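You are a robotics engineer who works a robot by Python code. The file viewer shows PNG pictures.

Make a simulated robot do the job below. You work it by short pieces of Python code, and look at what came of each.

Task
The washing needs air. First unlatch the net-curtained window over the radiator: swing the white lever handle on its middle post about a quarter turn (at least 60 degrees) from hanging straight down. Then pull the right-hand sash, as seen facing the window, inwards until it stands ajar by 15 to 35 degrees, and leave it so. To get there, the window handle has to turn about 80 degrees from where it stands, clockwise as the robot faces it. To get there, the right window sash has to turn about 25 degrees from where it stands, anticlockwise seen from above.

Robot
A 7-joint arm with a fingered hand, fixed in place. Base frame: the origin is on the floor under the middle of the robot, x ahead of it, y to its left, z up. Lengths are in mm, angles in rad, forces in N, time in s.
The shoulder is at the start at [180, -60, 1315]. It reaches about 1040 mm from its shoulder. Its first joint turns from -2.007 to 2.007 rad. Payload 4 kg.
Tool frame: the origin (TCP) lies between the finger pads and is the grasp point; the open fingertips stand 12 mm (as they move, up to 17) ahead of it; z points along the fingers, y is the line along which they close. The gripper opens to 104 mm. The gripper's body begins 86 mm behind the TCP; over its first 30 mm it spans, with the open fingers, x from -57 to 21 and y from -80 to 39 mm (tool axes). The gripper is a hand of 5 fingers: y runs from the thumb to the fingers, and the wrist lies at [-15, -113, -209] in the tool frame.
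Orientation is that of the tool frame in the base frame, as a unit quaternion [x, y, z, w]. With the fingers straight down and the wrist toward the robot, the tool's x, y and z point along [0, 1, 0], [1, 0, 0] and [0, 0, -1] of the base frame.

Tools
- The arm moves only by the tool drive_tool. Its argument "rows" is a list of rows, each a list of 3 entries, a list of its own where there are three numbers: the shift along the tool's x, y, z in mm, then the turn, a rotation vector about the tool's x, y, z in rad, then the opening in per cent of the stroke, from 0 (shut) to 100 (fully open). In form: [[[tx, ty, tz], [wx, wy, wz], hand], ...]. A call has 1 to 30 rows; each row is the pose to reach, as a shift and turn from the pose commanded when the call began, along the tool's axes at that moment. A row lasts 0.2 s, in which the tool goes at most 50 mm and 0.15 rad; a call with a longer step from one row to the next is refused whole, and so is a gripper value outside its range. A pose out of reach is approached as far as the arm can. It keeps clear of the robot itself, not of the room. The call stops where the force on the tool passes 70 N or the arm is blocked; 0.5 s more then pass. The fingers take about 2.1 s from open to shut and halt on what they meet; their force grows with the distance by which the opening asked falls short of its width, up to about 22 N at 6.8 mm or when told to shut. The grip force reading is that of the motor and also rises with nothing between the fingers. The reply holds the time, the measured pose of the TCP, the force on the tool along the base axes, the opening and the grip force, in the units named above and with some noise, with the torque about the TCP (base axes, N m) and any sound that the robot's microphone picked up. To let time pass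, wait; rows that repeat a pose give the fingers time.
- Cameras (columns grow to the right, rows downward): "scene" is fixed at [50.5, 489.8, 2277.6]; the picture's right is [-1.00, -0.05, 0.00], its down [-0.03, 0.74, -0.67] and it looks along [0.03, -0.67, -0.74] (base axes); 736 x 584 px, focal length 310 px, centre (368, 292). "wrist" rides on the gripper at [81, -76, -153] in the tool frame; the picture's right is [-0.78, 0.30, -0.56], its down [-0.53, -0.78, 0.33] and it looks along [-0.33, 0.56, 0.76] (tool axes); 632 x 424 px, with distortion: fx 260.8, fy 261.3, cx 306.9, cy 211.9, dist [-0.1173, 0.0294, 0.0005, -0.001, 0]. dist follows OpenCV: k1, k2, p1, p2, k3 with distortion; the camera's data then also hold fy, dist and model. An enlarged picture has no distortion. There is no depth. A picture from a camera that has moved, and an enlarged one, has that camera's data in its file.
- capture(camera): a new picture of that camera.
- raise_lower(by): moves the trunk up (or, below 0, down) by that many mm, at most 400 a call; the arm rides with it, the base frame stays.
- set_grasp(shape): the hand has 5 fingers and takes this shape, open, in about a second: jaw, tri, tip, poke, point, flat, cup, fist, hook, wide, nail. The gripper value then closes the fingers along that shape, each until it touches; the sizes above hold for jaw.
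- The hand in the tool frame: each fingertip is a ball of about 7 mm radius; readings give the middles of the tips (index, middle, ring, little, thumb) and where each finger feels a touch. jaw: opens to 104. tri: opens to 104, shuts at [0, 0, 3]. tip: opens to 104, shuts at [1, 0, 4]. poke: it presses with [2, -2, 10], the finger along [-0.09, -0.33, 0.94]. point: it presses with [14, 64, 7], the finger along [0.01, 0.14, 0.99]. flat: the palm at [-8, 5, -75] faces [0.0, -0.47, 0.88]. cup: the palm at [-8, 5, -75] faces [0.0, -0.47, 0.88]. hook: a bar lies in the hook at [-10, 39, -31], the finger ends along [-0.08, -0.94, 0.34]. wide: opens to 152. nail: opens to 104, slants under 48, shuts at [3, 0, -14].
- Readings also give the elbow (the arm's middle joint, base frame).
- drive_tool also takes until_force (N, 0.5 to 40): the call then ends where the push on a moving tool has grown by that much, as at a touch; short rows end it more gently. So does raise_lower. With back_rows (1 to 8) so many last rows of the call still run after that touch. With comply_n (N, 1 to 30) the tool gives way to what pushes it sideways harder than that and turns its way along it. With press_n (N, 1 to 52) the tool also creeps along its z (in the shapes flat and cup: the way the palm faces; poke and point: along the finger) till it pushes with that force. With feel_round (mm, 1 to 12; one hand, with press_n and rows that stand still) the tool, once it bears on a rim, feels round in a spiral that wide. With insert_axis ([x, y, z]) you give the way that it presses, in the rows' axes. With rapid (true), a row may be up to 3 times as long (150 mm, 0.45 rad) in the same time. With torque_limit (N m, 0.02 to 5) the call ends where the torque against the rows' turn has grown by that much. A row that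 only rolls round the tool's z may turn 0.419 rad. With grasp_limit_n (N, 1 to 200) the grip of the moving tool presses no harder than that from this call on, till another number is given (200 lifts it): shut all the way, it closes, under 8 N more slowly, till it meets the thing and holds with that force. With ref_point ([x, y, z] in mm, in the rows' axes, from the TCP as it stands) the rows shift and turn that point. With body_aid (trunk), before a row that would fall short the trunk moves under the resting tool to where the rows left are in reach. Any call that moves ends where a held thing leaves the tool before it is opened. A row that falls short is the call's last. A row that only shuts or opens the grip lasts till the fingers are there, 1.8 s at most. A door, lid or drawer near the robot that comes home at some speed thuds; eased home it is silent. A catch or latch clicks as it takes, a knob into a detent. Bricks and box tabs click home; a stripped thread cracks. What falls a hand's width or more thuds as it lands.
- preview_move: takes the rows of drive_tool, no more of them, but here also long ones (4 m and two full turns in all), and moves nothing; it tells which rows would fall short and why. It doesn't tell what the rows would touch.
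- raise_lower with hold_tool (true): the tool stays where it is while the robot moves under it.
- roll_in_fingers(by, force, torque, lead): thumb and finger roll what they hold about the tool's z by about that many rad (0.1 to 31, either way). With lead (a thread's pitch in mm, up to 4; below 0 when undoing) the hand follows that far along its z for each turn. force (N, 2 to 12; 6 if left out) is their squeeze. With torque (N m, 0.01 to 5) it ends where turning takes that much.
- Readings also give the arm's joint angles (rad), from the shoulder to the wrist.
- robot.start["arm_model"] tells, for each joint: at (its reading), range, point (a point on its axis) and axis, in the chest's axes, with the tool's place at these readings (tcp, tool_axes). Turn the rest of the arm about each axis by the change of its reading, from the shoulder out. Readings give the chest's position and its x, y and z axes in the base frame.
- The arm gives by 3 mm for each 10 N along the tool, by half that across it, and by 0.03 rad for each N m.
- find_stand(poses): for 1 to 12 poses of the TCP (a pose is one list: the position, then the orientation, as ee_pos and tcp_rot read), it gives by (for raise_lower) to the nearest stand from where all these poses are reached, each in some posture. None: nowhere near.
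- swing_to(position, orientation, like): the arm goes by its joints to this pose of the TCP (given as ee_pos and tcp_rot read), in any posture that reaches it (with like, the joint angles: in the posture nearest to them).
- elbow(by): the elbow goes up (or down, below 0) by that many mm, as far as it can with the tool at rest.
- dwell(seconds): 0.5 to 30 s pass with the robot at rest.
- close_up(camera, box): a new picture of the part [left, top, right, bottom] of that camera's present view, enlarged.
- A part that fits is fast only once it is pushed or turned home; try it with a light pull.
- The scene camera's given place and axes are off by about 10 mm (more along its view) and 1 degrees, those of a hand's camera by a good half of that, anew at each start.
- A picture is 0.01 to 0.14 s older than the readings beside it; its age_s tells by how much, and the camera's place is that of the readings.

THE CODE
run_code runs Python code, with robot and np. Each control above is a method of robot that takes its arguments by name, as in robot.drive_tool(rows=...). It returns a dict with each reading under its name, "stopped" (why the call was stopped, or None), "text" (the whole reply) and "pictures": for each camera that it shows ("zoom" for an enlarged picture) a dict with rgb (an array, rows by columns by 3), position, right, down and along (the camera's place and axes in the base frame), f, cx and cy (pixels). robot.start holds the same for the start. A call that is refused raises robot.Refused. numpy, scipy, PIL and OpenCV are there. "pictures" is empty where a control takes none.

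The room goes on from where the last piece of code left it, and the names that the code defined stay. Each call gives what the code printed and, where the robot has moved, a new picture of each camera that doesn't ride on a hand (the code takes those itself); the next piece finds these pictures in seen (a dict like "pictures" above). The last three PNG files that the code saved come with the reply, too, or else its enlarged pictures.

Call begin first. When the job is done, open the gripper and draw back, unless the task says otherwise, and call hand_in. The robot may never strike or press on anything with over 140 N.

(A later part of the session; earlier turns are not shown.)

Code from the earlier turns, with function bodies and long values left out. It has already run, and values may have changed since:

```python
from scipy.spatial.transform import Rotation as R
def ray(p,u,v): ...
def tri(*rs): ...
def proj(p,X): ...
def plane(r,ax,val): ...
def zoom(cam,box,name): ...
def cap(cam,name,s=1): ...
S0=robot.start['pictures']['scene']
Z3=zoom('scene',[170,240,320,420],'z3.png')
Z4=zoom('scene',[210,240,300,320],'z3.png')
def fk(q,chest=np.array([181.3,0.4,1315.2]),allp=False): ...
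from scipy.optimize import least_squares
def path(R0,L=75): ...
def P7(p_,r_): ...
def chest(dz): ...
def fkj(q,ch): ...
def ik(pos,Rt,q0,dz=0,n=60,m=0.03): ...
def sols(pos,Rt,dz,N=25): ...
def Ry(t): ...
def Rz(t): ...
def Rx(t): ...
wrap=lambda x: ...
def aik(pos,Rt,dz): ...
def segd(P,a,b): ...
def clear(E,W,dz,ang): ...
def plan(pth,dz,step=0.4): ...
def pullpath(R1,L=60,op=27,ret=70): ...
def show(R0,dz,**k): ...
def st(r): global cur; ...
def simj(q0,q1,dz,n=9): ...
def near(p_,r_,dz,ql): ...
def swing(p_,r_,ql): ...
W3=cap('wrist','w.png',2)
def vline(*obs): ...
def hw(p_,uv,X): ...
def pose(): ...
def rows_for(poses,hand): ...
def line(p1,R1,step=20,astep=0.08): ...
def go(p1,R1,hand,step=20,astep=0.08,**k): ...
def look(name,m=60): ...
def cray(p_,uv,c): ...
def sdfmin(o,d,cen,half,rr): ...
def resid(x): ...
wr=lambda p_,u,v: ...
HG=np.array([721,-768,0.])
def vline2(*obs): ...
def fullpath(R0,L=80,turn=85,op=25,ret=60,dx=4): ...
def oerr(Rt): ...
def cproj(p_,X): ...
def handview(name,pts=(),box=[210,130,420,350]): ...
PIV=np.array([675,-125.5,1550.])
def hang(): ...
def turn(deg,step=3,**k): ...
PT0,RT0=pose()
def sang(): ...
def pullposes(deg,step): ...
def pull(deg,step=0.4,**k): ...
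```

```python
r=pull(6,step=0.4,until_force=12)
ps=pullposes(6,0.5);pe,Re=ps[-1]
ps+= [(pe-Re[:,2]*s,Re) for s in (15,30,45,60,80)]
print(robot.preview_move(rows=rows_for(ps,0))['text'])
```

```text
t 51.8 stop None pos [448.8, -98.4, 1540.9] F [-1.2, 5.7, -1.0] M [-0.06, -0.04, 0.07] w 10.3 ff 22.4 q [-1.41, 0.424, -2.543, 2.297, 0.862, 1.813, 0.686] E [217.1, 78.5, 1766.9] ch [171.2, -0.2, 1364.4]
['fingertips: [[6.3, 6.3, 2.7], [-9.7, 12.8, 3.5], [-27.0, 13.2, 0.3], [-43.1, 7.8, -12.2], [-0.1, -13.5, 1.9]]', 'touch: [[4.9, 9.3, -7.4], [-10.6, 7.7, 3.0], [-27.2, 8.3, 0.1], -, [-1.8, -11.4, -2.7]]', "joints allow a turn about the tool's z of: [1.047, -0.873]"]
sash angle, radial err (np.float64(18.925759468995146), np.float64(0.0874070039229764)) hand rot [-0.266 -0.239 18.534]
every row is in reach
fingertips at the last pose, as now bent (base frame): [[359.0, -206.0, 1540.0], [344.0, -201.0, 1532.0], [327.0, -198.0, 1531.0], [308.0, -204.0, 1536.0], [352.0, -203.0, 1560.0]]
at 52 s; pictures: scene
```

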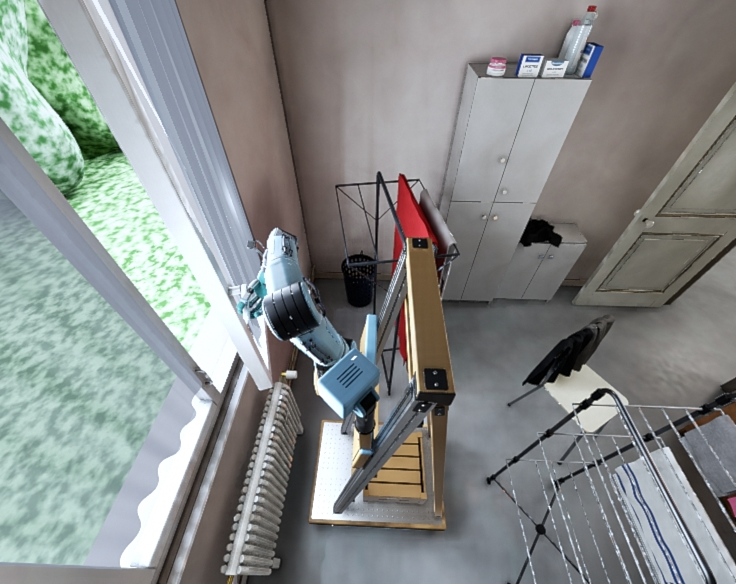

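```python
ps=pullposes(5.6,0.35);ps2=[]
for i,(p_,r_) in enumerate(ps):
    u=(p_-HG)*[1,1,0];u/=np.linalg.norm(u);ps2.append((p_+u*3*(i+1)/len(ps),r_))
r=robot.drive_tool(rows=rows_for(ps2,0),until_force=12);st(r);print(r['text']);print(sang())
handview('z1.png');
ZS=zoom('scene',[150,180,400,440],'z2.png')
```

```text
t 55.5 stop None pos [383.5, -128.3, 1539.6] F [2.8, -2.8, 2.8] M [-0.14, -0.06, 0.11] w 9.9 ff 22.1 q [-1.248, 0.382, -2.573, 2.286, 0.663, 1.925, 0.447] E [230.9, 53.2, 1771.7] ch [172.5, 0.3, 1364.9]
time: 55.5
ee_pos: [383.5, -128.3, 1539.6]
tcp_rot: [0.726, -0.103, 0.151, -0.663]
ft_force: [2.8, -2.8, 2.8]
moment: [-0.14, -0.06, 0.11]
width: 9.9
finger_force: 22.1
shape: jaw
fingertips: [[6.2, 5.7, 4.3], [-10.7, 12.4, 1.8], [-28.1, 12.3, 0.2], [-43.1, 7.8, -12.2], [1.7, -15.7, 2.4]]
touch: [[3.9, 8.3, -8.3], [-11.7, 7.7, 2.2], [-27.8, 7.9, 0.2], -, [-1.4, -13.1, -2.6]]
joint angles: [-1.248, 0.382, -2.573, 2.286, 0.663, 1.925, 0.447]
elbow: [230.9, 53.2, 1771.7]
joints allow a turn about the tool's z of: [0.524, -1.047]
trunk travel left (down, up): [-900.0, 10.0]
chest position: [172.5, 0.3, 1364.9]
chest axes: [[1.0, 0.0, -0.0005], [0.0, 1.0, 0.0005], [0.0005, -0.0005, 1.0]]
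(np.float64(24.61918754796302), np.float64(0.5475048089273287))
at 56 s; pictures: scene, z1.png, z2.png
```

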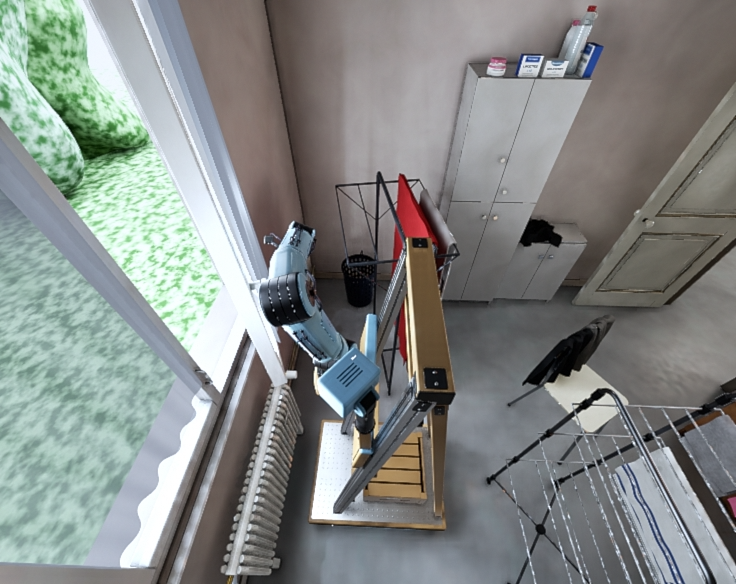

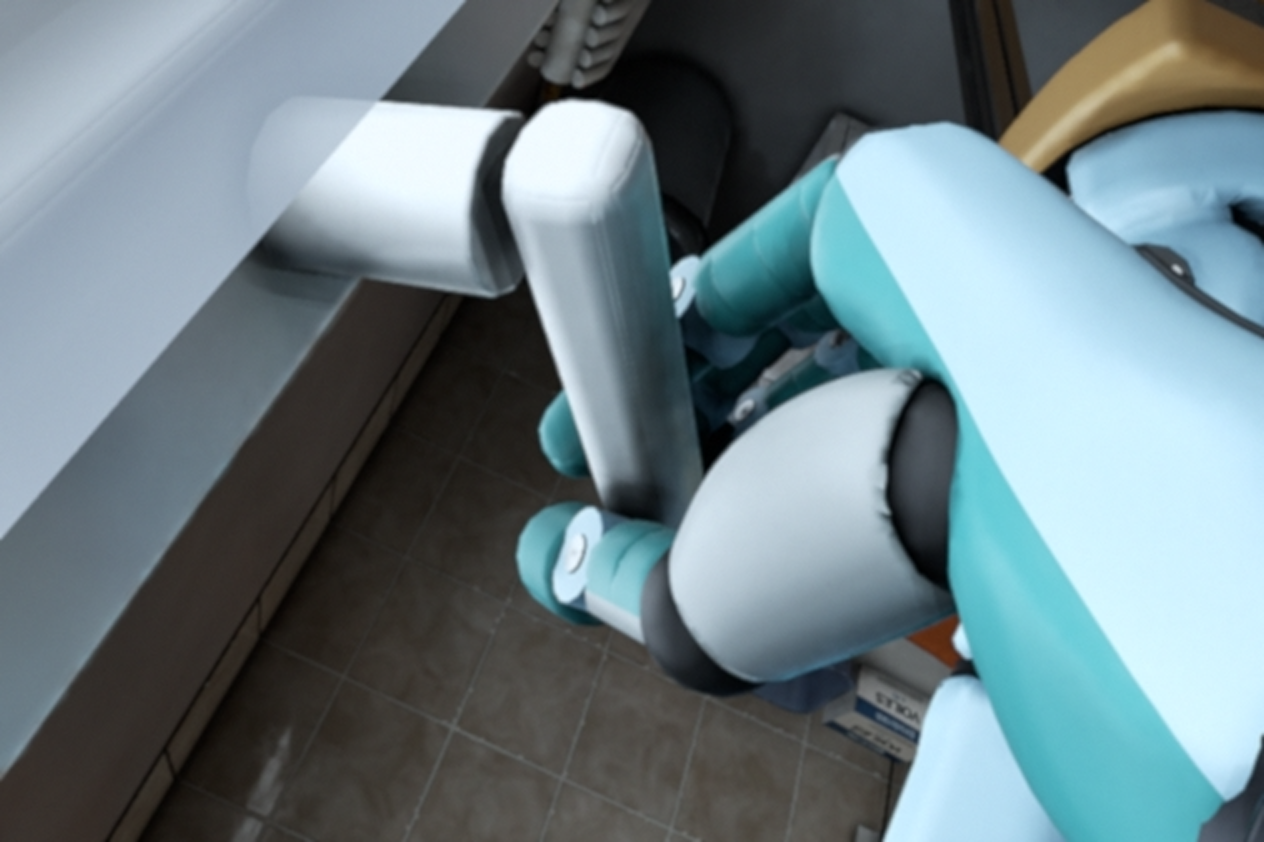

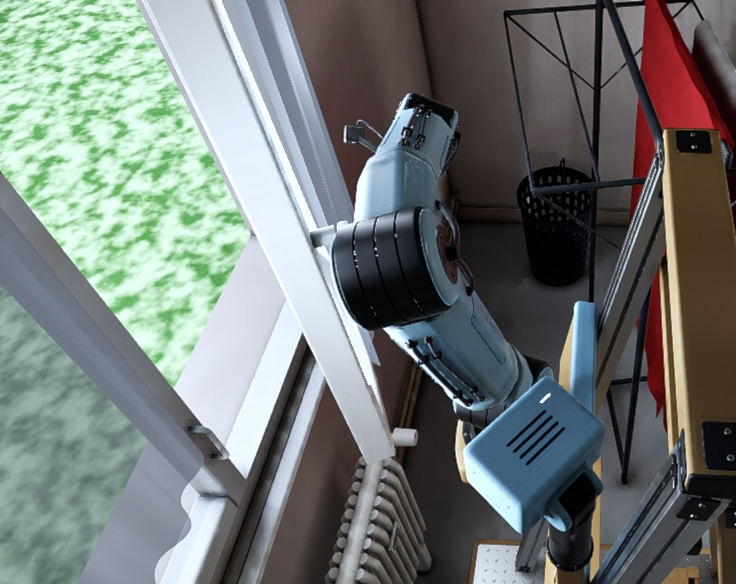

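```python
PE,RE=pose()
r=robot.drive_tool(rows=[[[0,0,0],[0,0,0],25],[[0,0,0],[0,0,0],45],[[0,0,0],[0,0,0],60],[[0,0,0],[0,0,0],60]]);cur=r;print(r['text'])
handview('z1.png');
p0,R0_=pose()
print(robot.preview_move(rows=rows_for(line(p0-R0_[:,2]*80,R0_,8),60))['text'])
```

```text
time: 59.7
ee_pos: [384.0, -127.3, 1539.8]
tcp_rot: [0.726, -0.103, 0.152, -0.663]
ft_force: [0.4, -0.2, 1.2]
mean force: [0.4, -0.31, -0.26]
moment: [-0.01, -0.03, -0.03]
width: 61.5
finger_force: 0.0
shape: jaw
fingertips: [[5.8, 38.1, 4.8], [-10.4, 38.3, 4.0], [-27.7, 38.2, -0.4], [-43.3, 40.0, -11.7], [-0.2, -39.1, 3.2]]
joint angles: [-1.25, 0.384, -2.573, 2.286, 0.663, 1.927, 0.447]
elbow: [231.9, 53.1, 1768.3]
joints allow a turn about the tool's z of: [0.524, -1.047]
trunk travel left (down, up): [-900.0, 10.0]
chest position: [172.5, 0.6, 1364.9]
chest axes: [[1.0, 0.0, -0.0004], [0.0, 1.0, 0.0002], [0.0004, -0.0002, 1.0]]
every row is in reach
fingertips at the last pose, as now bent (base frame): [[364.0, -203.0, 1509.0], [348.0, -197.0, 1507.0], [330.0, -195.0, 1506.0], [312.0, -201.0, 1504.0], [354.0, -194.0, 1585.0]]
at 60 s; pictures: scene, z1.png
```

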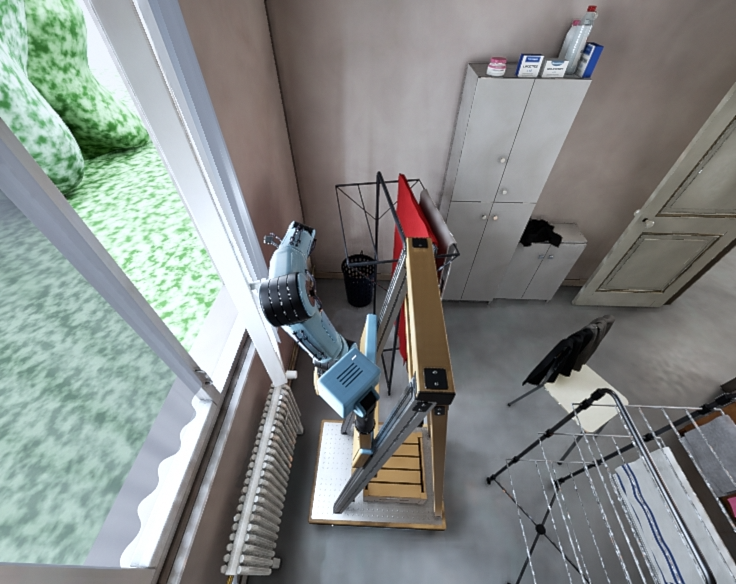

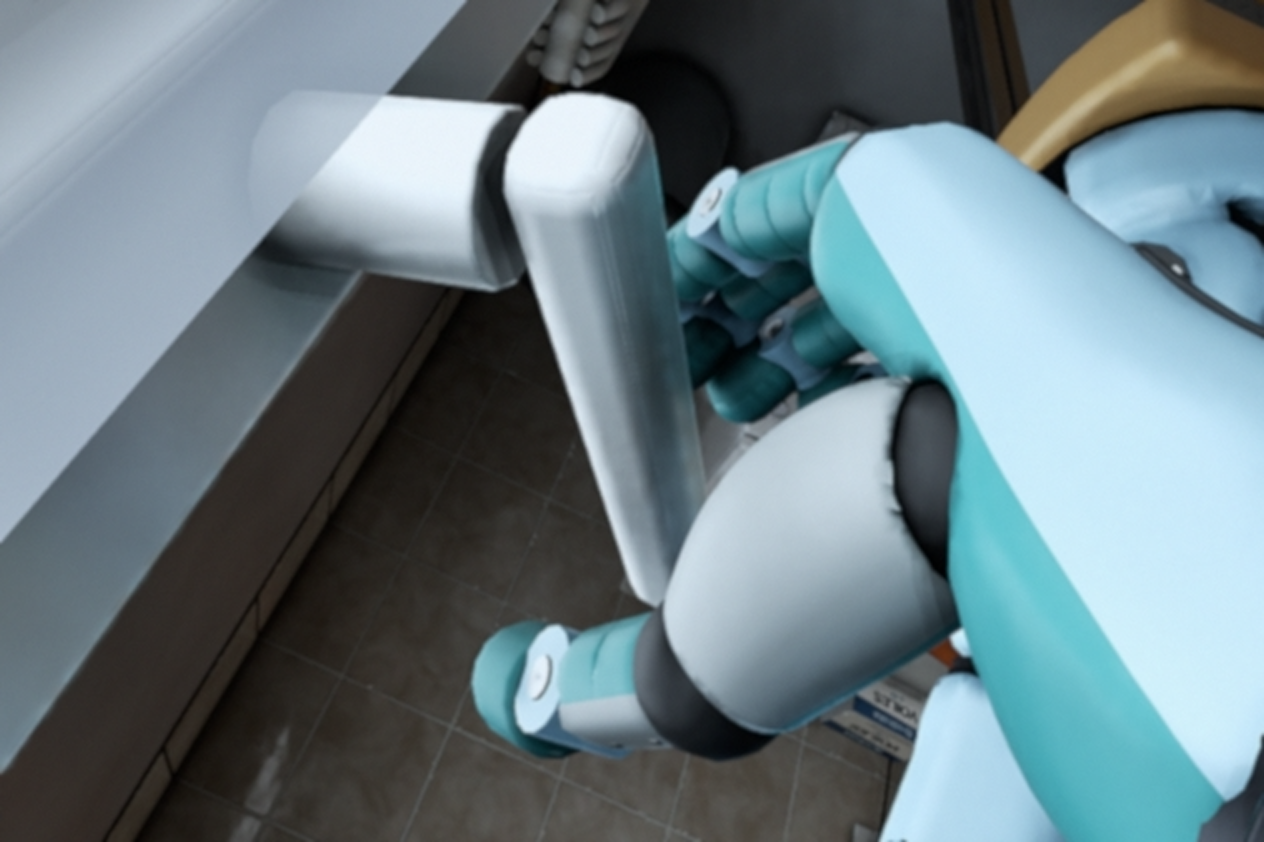

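```python
r=go(p0-R0_[:,2]*80,R0_,60,step=6,until_force=5)
W6=cap('wrist','w.png',2)
p1,R1=pose()
for tgt in ([320,-310,1555],[300,-350,1560],[280,-400,1560]):
    Q,E,W=aik(np.array(tgt,float),R1,50);k=np.linalg.norm(Q-cur['joint angles'],axis=1).argmin()
    print(tgt,Q[k],E[k],W,clear(E[k][None],W,50,25),robot.preview_move(rows=rows_for(line(tgt,R1,10),100))['text'].split('\n')[0])
```

```text
t 63.4 stop None pos [355.6, -200.6, 1546.3] F [0.5, 0.2, 0.0] M [-0.01, 0.01, 0.01] w 61.5 ff 0.0 q [-0.955, 0.234, -2.391, 2.149, 0.559, 1.937, 0.367] E [233.6, -19.6, 1781.6] ch [172.4, 0.2, 1364.7]
[320, -310, 1555] [-1.138 -0.082 -2.549  1.887  0.425  1.904  0.487] [ 163.417 -130.07  1785.833] [ 225.154 -488.263 1681.975] [115.681] every row is in reach
[300, -350, 1560] [-0.985 -0.2   -2.38   1.771  0.361  1.924  0.542] [ 132.435 -168.095 1775.808] [ 205.154 -528.263 1686.975] [94.473] every row is in reach
[280, -400, 1560] [1.843 0.28  0.375 1.62  0.344 1.995 0.474] [ 144.597 -210.239 1763.222] [ 185.154 -578.263 1686.975] [92.034] every row is in reach
at 63 s; pictures: scene, w.png
```

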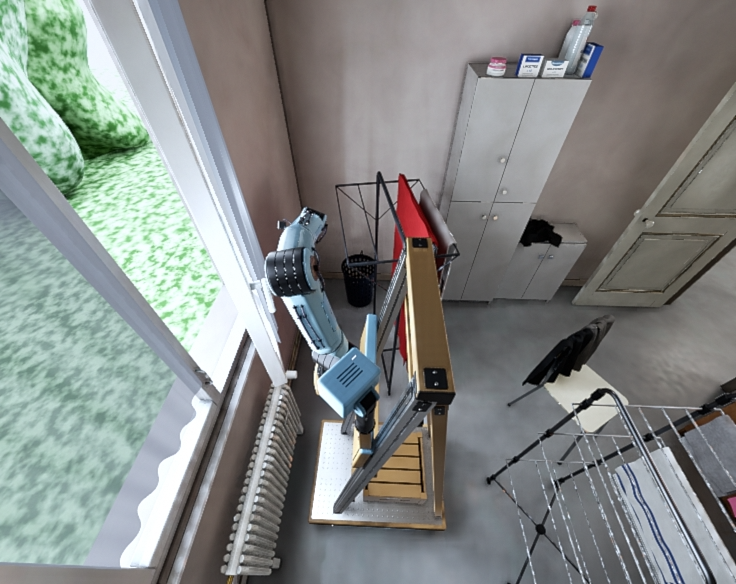

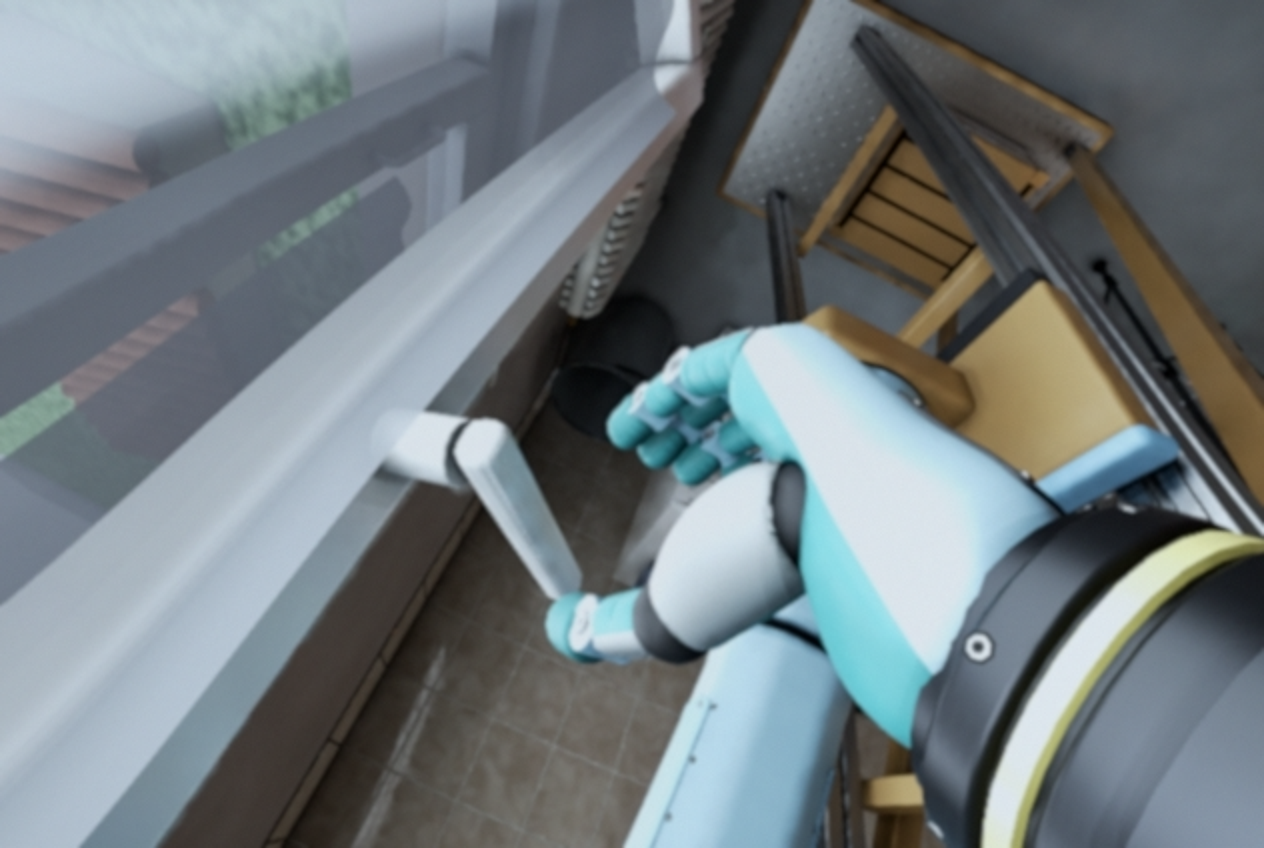

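```python
X,e=tri(ray(S0,380,175),wr(W3,580,12));print('rack top',X,e)
X2,e2=tri(ray(S0,336,185),wr(W3,483,43));print('rack wing',X2,e2)
ZE=zoom('wrist',[150,170,350,330],'z1.png')
if X[2]<1500 and X2[2]<1500 or X[0]<50:
    r=go([320,-305,1555],R1,100,step=10,until_force=6)
    r=robot.dwell(seconds=5);st(r)
    ZF=zoom('wrist',[150,170,350,330],'z2.png')
    ZS=zoom('scene',[150,200,350,430],'z3.png')
```

```text
rack top [   61.939 -1146.772  1446.13 ] [3.4, 3.4]
rack wing [  306.759 -1133.576  1379.939] [4.1, 4.1]
t 68.5 stop None pos [321.3, -305.9, 1554.3] F [-0.6, 0.1, -0.6] M [0.0, 0.02, 0.01] w 97.2 ff 0.0 q [-0.716, -0.098, -2.094, 1.902, 0.412, 1.887, 0.527] E [148.0, -127.1, 1784.6] ch [172.3, 0.0, 1364.8]
t 73.6 stop None pos [321.2, -306.1, 1554.4] F [-0.8, -0.4, -0.5] M [0.0, 0.03, 0.0] w 97.2 ff 0.0 q [-0.716, -0.098, -2.094, 1.902, 0.412, 1.888, 0.527] E [147.2, -127.9, 1784.2] ch [172.3, -0.1, 1364.8]
at 74 s; pictures: scene, z1.png, z2.png, z3.png
```

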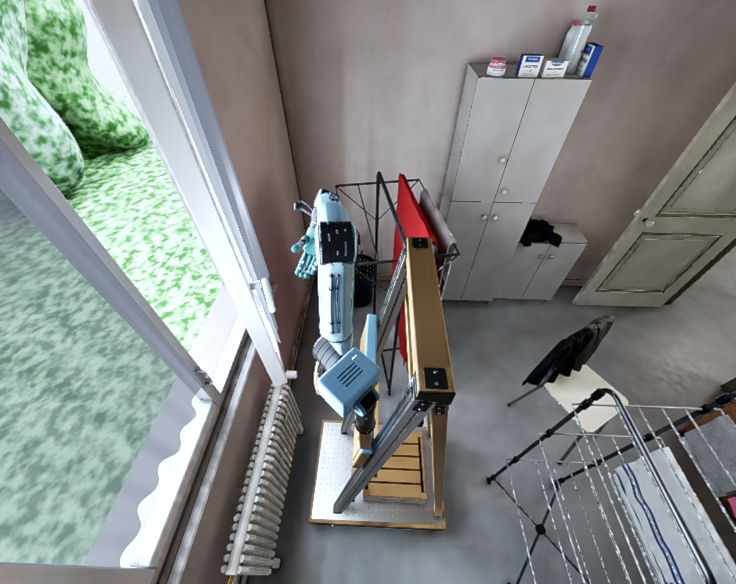

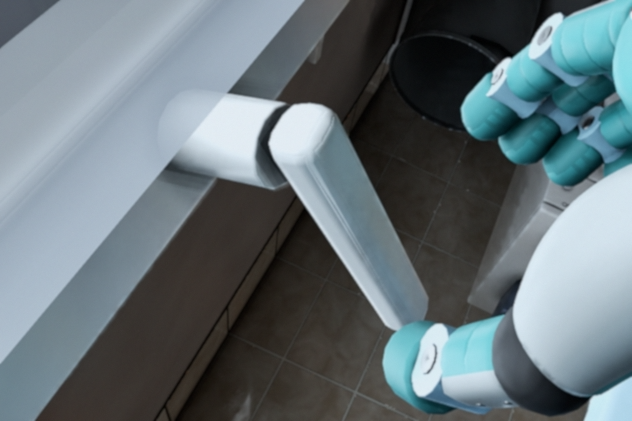

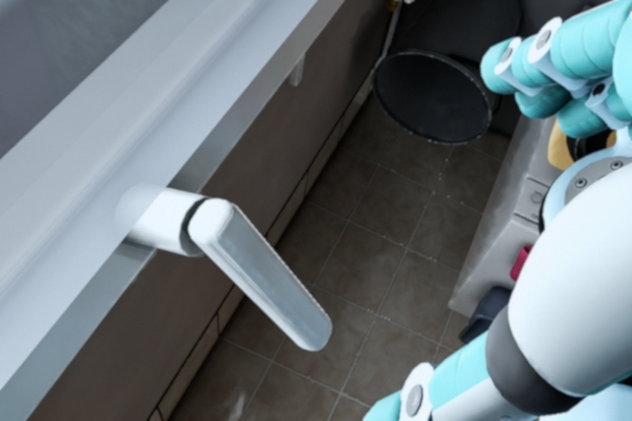

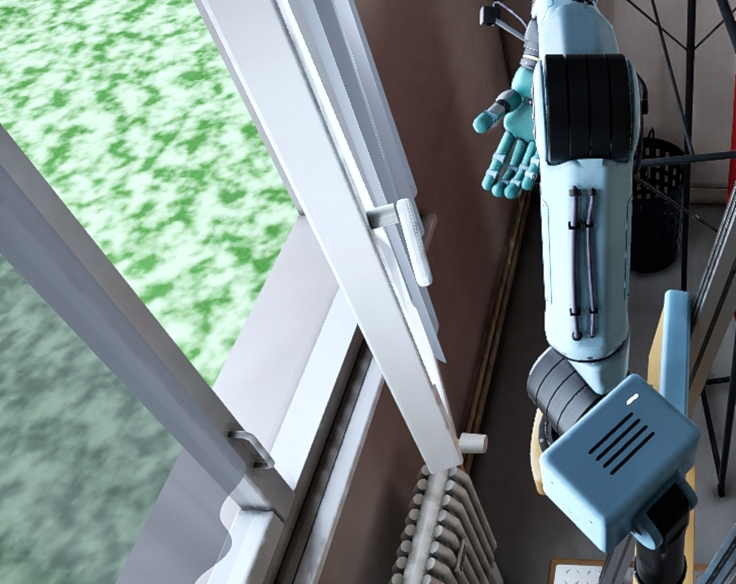

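```python
def lever_pts(h,s):
    out=[]
    for L in(-7,113):
        X=PIV+Rx(np.radians(h))@[0,0,-L];out.append(HG+Rz(np.radians(s))@(X-HG))
    return out
def f(x):
    a,b=lever_pts(*x);return np.r_[cproj(ZF,a)-[213,224],cproj(ZF,b)-[310,328]]
s=least_squares(f,[83,24.6]);print('lever, sash from wrist picture',s.x,s.fun)
a,ea=tri(wr(ZF,213,224),wr(ZE,303,138));print(a,ea,lever_pts(*s.x))
# independent: direction of the sash's bottom corner seen by the scene camera, before and after
c0=plane(ray(Z3,305,465),2,940);c1=plane(ray(ZS,463,464),2,940);h=plane(ray(Z4,443,337),2,940)
an=lambda v:np.degrees(np.arctan2(v[1],v[0]));print(c0,c1,h,'sash from scene',an(c1-h)-an(c0-h))
```

```text
lever, sash from wrist picture [84.051 24.809] [-0.799 -1.66   1.069  0.405]
[ 410.083 -216.36  1553.72 ] [0.1, 0.1] [array([ 412.58 , -210.415, 1550.726]), array([ 362.5  , -102.076, 1538.288])]
[ 735.964 -125.501  940.   ] [ 452.176 -141.776  940.   ] [ 719.343 -741.697  940.   ] sash from scene 25.550282968881945
at 74 s; pictures: none, as the robot has not moved
```

Request:
hand_in()

```text
Handed in.
```

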